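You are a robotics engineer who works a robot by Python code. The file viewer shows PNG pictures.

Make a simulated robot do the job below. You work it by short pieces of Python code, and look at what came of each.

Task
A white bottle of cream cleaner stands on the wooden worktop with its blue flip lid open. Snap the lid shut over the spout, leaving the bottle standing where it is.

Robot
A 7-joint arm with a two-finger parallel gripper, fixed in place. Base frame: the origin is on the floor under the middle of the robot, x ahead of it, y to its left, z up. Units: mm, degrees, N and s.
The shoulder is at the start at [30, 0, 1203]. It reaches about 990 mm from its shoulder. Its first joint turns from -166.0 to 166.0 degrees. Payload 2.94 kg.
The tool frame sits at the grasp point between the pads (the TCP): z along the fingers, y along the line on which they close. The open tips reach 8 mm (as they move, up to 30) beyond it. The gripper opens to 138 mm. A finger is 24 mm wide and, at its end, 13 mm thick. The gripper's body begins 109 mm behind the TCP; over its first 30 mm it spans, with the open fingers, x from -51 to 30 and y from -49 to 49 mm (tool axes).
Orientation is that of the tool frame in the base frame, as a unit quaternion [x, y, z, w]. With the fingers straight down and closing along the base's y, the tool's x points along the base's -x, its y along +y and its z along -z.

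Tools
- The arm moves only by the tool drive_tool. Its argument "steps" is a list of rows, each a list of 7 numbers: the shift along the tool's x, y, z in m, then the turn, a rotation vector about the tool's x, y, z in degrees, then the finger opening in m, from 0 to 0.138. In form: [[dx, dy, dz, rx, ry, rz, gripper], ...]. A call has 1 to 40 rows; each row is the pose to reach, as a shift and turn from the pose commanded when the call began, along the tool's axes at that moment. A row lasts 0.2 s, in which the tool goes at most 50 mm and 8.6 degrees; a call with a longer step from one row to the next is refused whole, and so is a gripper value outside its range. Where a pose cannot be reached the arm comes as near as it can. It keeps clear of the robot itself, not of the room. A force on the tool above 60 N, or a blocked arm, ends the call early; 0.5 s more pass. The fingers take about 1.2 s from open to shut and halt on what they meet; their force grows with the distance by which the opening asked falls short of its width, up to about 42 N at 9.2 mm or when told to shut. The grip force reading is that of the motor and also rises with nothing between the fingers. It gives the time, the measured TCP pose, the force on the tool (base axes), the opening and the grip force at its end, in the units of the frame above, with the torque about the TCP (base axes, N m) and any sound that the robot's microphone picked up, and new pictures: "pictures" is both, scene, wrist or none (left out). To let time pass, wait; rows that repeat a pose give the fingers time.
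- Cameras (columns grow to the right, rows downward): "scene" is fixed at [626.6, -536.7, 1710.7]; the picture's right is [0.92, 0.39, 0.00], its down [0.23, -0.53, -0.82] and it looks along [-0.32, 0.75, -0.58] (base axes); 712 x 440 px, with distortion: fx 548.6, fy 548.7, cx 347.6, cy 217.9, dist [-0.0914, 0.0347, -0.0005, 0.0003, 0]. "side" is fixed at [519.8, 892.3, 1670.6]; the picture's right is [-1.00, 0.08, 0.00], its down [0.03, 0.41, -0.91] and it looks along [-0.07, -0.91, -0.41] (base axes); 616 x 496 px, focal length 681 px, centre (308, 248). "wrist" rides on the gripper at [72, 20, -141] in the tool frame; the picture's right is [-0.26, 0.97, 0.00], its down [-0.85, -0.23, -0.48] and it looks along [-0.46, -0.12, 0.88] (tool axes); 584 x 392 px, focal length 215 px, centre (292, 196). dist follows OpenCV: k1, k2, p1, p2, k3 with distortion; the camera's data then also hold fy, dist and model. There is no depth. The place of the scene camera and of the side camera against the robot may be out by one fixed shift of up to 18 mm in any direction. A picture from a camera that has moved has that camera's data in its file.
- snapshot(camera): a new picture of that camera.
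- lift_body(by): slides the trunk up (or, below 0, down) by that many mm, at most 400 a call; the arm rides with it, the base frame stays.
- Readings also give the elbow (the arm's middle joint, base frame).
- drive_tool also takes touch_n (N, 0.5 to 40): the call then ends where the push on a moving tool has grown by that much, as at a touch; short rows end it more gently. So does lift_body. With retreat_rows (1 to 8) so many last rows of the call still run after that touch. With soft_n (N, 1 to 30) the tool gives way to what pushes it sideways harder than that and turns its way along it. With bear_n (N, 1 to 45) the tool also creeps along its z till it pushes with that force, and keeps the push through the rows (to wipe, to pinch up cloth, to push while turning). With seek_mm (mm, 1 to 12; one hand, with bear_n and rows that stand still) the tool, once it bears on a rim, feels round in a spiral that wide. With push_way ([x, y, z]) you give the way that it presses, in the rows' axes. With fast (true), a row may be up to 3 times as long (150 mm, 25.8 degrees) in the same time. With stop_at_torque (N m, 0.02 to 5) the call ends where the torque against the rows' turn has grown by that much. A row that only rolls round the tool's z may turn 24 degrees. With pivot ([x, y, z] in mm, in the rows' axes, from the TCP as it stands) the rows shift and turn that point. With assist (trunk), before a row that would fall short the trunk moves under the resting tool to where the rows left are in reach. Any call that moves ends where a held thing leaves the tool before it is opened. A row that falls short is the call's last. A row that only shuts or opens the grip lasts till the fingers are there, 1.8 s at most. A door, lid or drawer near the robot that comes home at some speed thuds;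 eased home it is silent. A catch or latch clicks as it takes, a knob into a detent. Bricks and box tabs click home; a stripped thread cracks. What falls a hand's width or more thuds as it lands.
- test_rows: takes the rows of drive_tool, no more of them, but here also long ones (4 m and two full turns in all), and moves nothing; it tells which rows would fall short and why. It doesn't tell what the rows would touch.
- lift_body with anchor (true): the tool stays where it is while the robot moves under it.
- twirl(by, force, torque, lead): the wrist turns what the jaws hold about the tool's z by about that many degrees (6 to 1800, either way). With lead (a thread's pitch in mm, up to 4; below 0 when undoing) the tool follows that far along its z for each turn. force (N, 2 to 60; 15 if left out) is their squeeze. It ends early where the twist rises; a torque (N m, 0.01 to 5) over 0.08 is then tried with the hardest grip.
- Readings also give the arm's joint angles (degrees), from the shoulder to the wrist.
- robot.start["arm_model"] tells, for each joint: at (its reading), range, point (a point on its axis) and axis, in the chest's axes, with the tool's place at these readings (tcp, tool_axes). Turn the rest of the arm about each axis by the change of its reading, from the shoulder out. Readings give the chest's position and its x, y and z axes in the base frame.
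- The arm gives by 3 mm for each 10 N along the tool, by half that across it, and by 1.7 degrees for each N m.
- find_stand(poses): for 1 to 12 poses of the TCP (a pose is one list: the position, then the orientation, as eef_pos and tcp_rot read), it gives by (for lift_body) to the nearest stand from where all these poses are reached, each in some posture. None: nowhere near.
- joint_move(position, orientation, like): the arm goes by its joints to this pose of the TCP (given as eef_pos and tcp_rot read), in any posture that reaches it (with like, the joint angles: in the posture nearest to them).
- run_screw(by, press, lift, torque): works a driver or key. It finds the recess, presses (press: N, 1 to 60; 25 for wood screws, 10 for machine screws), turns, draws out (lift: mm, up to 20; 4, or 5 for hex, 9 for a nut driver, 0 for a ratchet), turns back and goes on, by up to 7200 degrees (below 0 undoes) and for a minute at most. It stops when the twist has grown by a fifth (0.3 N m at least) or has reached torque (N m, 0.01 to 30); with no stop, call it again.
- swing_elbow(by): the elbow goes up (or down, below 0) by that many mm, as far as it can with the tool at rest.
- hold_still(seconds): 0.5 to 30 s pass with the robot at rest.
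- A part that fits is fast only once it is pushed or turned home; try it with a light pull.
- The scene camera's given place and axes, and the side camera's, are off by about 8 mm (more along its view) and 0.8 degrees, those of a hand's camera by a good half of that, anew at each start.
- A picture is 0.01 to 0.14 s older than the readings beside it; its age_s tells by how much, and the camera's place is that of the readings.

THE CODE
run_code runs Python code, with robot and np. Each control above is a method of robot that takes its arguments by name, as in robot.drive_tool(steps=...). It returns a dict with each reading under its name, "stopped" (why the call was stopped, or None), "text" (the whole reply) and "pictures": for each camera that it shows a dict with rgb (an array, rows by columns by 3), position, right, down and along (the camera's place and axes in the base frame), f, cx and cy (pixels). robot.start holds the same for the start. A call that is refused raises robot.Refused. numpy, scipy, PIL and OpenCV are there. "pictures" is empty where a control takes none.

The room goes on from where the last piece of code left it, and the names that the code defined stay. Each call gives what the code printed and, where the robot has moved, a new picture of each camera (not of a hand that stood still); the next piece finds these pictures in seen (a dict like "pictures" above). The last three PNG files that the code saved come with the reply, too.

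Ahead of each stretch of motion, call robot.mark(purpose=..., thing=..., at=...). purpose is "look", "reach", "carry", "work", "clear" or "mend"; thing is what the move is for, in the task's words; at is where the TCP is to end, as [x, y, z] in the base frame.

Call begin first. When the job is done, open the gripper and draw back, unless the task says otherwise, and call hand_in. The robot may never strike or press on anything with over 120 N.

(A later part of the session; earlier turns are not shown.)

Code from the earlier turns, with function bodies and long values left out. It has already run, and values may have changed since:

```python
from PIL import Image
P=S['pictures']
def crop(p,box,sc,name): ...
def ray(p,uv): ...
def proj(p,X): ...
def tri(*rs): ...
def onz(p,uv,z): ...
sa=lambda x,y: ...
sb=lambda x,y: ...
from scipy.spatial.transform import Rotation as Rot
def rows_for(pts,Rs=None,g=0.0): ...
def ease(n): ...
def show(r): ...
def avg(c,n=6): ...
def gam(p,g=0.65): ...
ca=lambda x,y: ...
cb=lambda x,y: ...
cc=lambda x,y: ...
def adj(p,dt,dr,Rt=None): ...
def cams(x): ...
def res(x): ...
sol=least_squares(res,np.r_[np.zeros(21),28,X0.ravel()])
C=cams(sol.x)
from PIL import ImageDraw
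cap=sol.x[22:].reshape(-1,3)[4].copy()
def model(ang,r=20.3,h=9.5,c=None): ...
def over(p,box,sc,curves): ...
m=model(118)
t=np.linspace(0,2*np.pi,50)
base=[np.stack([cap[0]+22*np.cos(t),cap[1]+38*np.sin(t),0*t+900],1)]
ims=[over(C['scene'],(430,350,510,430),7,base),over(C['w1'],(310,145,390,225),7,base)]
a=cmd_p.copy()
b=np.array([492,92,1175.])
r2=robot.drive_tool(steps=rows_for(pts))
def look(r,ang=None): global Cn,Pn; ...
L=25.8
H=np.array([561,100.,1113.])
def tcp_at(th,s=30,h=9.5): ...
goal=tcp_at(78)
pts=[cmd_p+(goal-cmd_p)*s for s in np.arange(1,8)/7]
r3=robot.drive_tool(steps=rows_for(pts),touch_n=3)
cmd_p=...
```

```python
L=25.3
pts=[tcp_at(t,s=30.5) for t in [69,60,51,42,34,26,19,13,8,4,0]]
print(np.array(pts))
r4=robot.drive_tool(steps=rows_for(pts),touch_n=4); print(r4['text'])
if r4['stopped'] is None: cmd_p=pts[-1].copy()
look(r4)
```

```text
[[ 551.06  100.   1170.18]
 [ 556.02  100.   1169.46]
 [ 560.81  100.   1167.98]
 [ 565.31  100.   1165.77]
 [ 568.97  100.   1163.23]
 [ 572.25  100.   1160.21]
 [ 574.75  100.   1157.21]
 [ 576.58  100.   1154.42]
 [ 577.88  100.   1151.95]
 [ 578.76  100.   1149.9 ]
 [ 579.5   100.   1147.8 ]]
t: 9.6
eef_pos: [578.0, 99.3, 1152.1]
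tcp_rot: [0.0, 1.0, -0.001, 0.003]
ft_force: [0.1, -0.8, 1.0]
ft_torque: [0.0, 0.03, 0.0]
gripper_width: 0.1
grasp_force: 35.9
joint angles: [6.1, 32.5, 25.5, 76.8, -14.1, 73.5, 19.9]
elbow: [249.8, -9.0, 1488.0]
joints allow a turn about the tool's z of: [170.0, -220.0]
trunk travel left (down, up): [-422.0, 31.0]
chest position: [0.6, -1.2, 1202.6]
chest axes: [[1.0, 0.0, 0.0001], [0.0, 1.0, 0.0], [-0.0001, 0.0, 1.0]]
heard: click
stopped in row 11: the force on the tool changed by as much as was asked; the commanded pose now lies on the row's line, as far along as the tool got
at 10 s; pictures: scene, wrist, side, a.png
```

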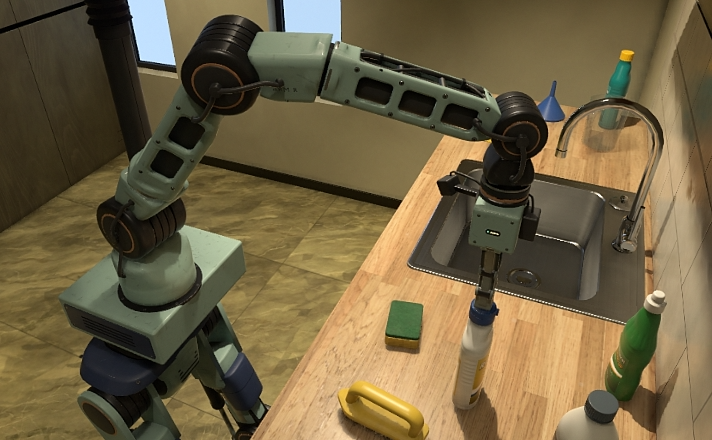

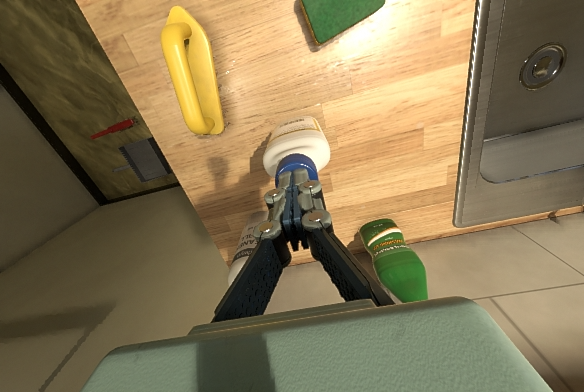

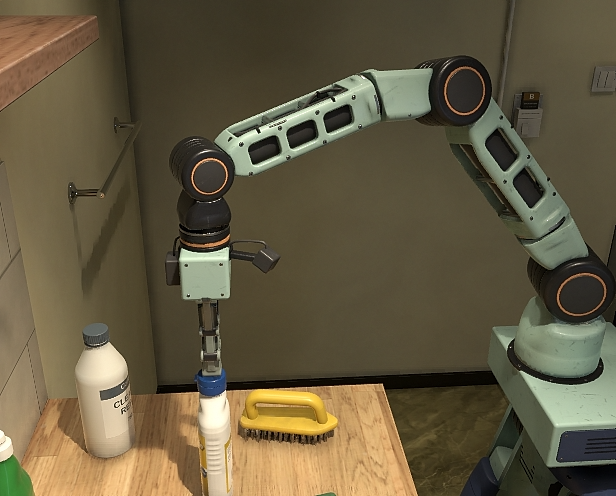

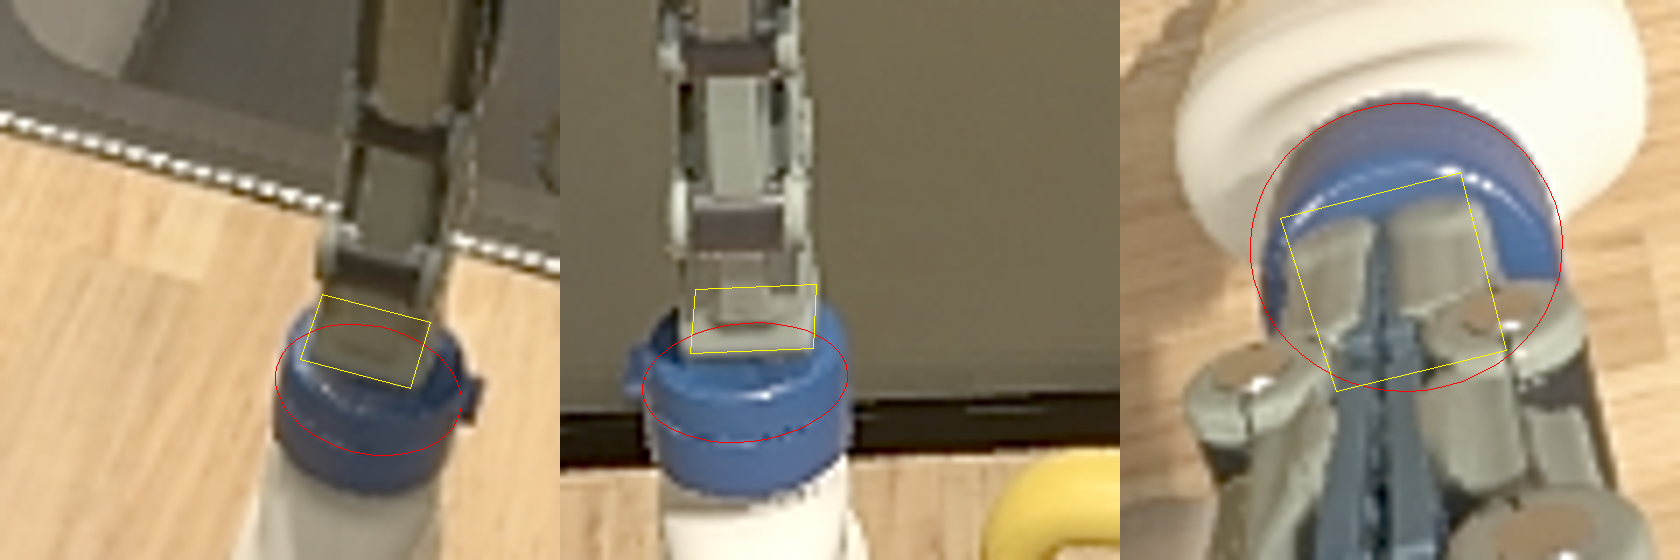

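```python
Pn={c:avg(c,10) for c in ['scene','side']}
def z(p,box,sc=18): 
    im=Image.fromarray(gam(p,.6)).crop(box); return im.resize((im.width*sc,im.height*sc),Image.LANCZOS)
Image.fromarray(np.hstack([z(Pn['scene'],(461,288,505,332)),z(Pn['side'],(189,358,233,402))])).save('a.png')
```

```text
at 10 s; pictures: a.png
```

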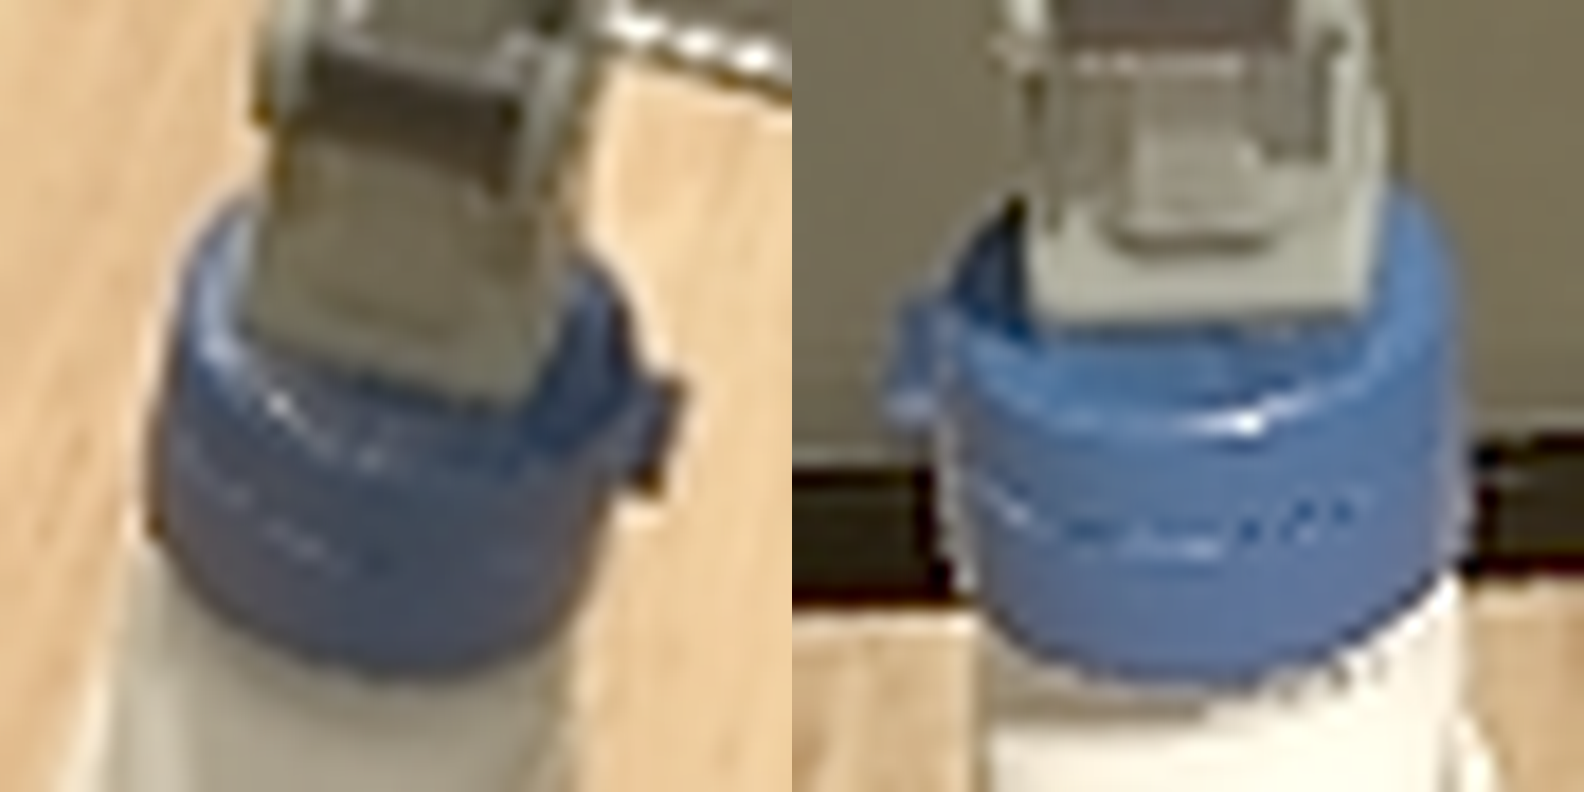

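```python
cmd_p=np.array(r4['eef_pos'],float)
goal=cmd_p+[-50,0,115]
a=cmd_p.copy(); b=a+[0,0,75]
n=9
pts=[(1-s)**2*a+2*s*(1-s)*b+s*s*goal for s in ease(n)]
g=[0,0,0.02,0.045,0.07,0.095,0.12,0.138,0.138]
robot.mark(purpose="clear",thing="blue flip lid",at=goal.tolist())
r5=robot.drive_tool(steps=rows_for(pts,g=g)); print(r5['text']); cmd_p=goal.copy()
Pn={c:avg(c,8) for c in ['scene','side','wrist']}
Image.fromarray(np.hstack([z(Pn['scene'],(461,288,505,332)),z(Pn['side'],(189,358,233,402))])).save('a.png')
Image.fromarray(np.hstack([z(q,bx,5) for q,bx in [(P['scene'],(440,270,510,420)),(Pn['scene'],(440,270,510,420)),(P['side'],(180,346,250,496)),(Pn['side'],(180,346,250,496))]])).save('b.png')
```

```text
t: 11.9
eef_pos: [528.4, 100.2, 1267.1]
tcp_rot: [0.002, 1.0, -0.001, 0.002]
ft_force: [-0.7, -0.1, -0.6]
ft_torque: [-0.02, 0.0, 0.0]
gripper_width: 138.1
grasp_force: 0.0
joint angles: [7.2, 21.5, 26.5, 74.1, -9.5, 86.3, 18.3]
elbow: [191.0, -3.9, 1525.6]
joints allow a turn about the tool's z of: [160.0, -220.0]
trunk travel left (down, up): [-422.0, 31.0]
chest position: [0.7, -1.1, 1202.7]
chest axes: [[1.0, 0.0, 0.0], [0.0, 1.0, -0.0001], [0.0, 0.0001, 1.0]]
at 12 s; pictures: scene, wrist, side, a.png, b.png
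```

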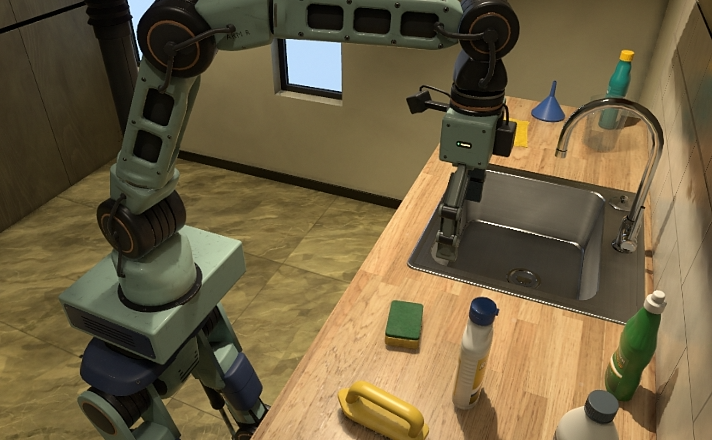

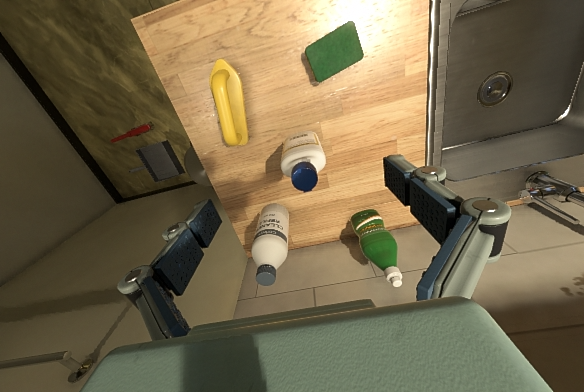

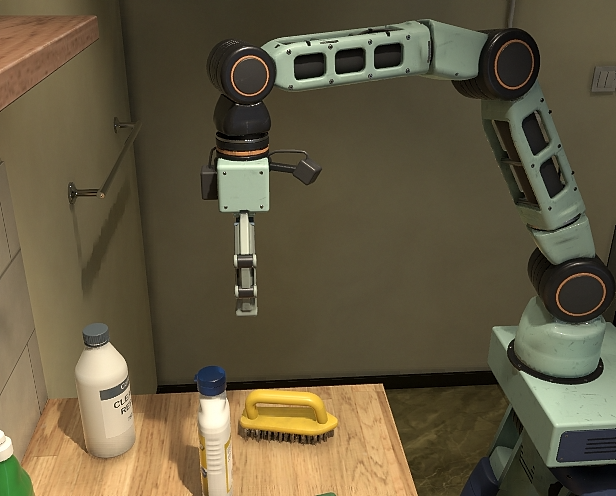

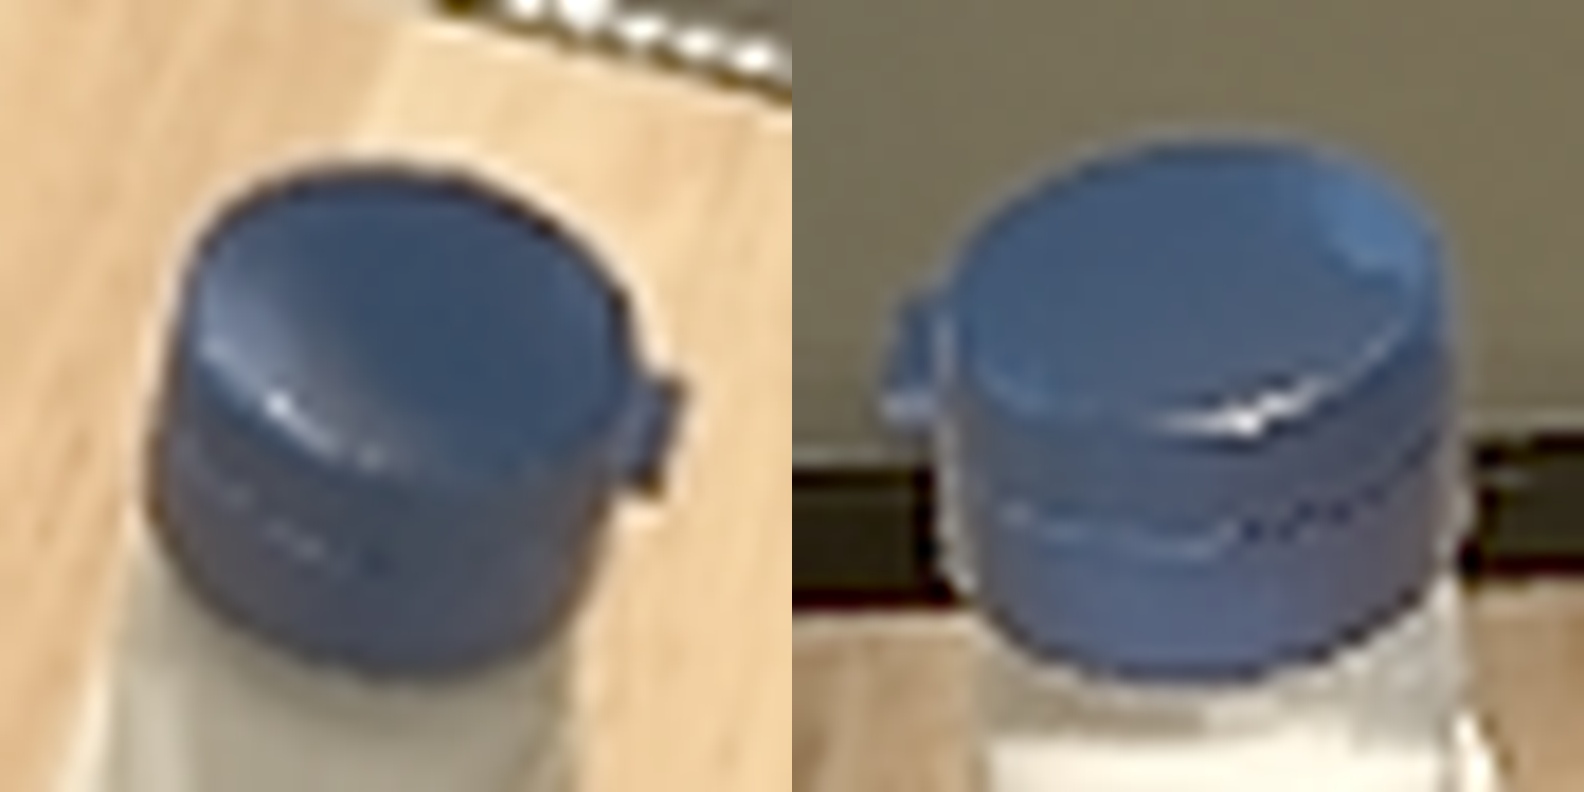

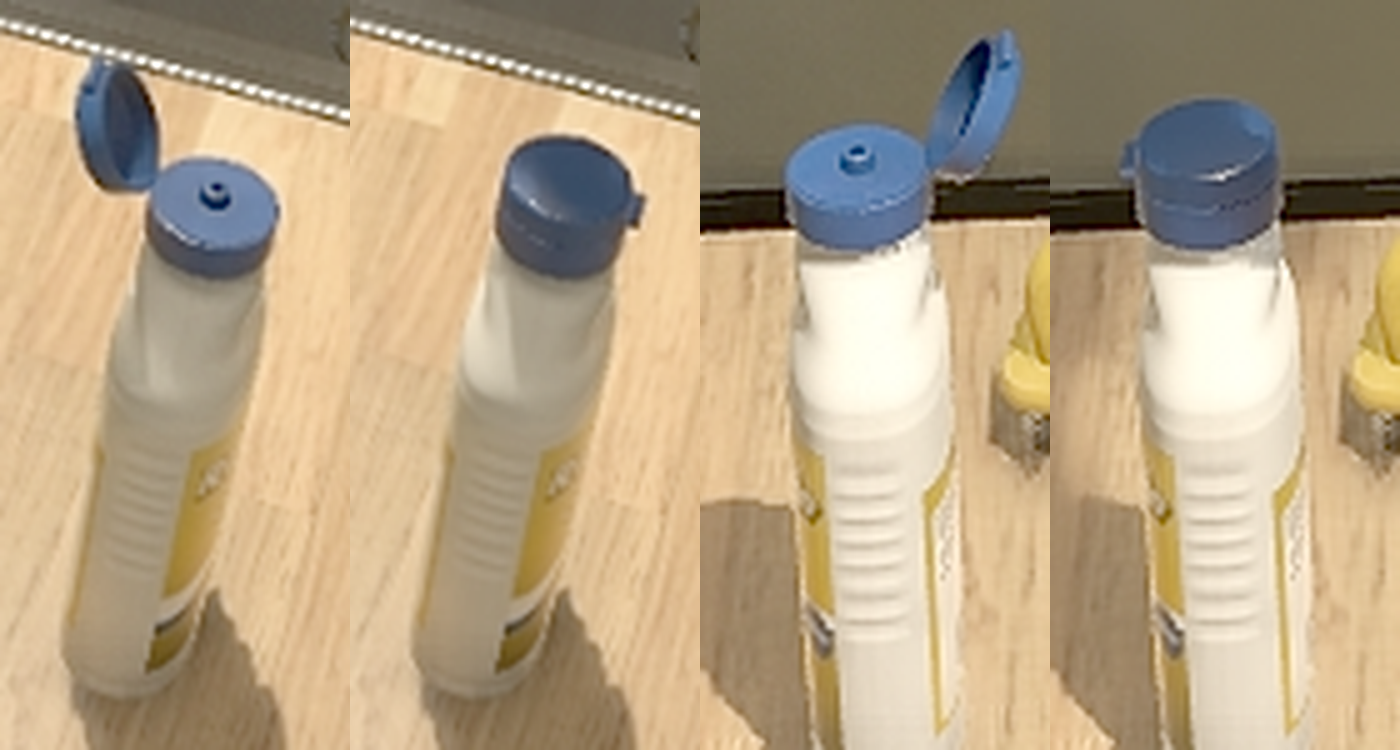

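Request:
hand_in()

```text
Handed in.
```

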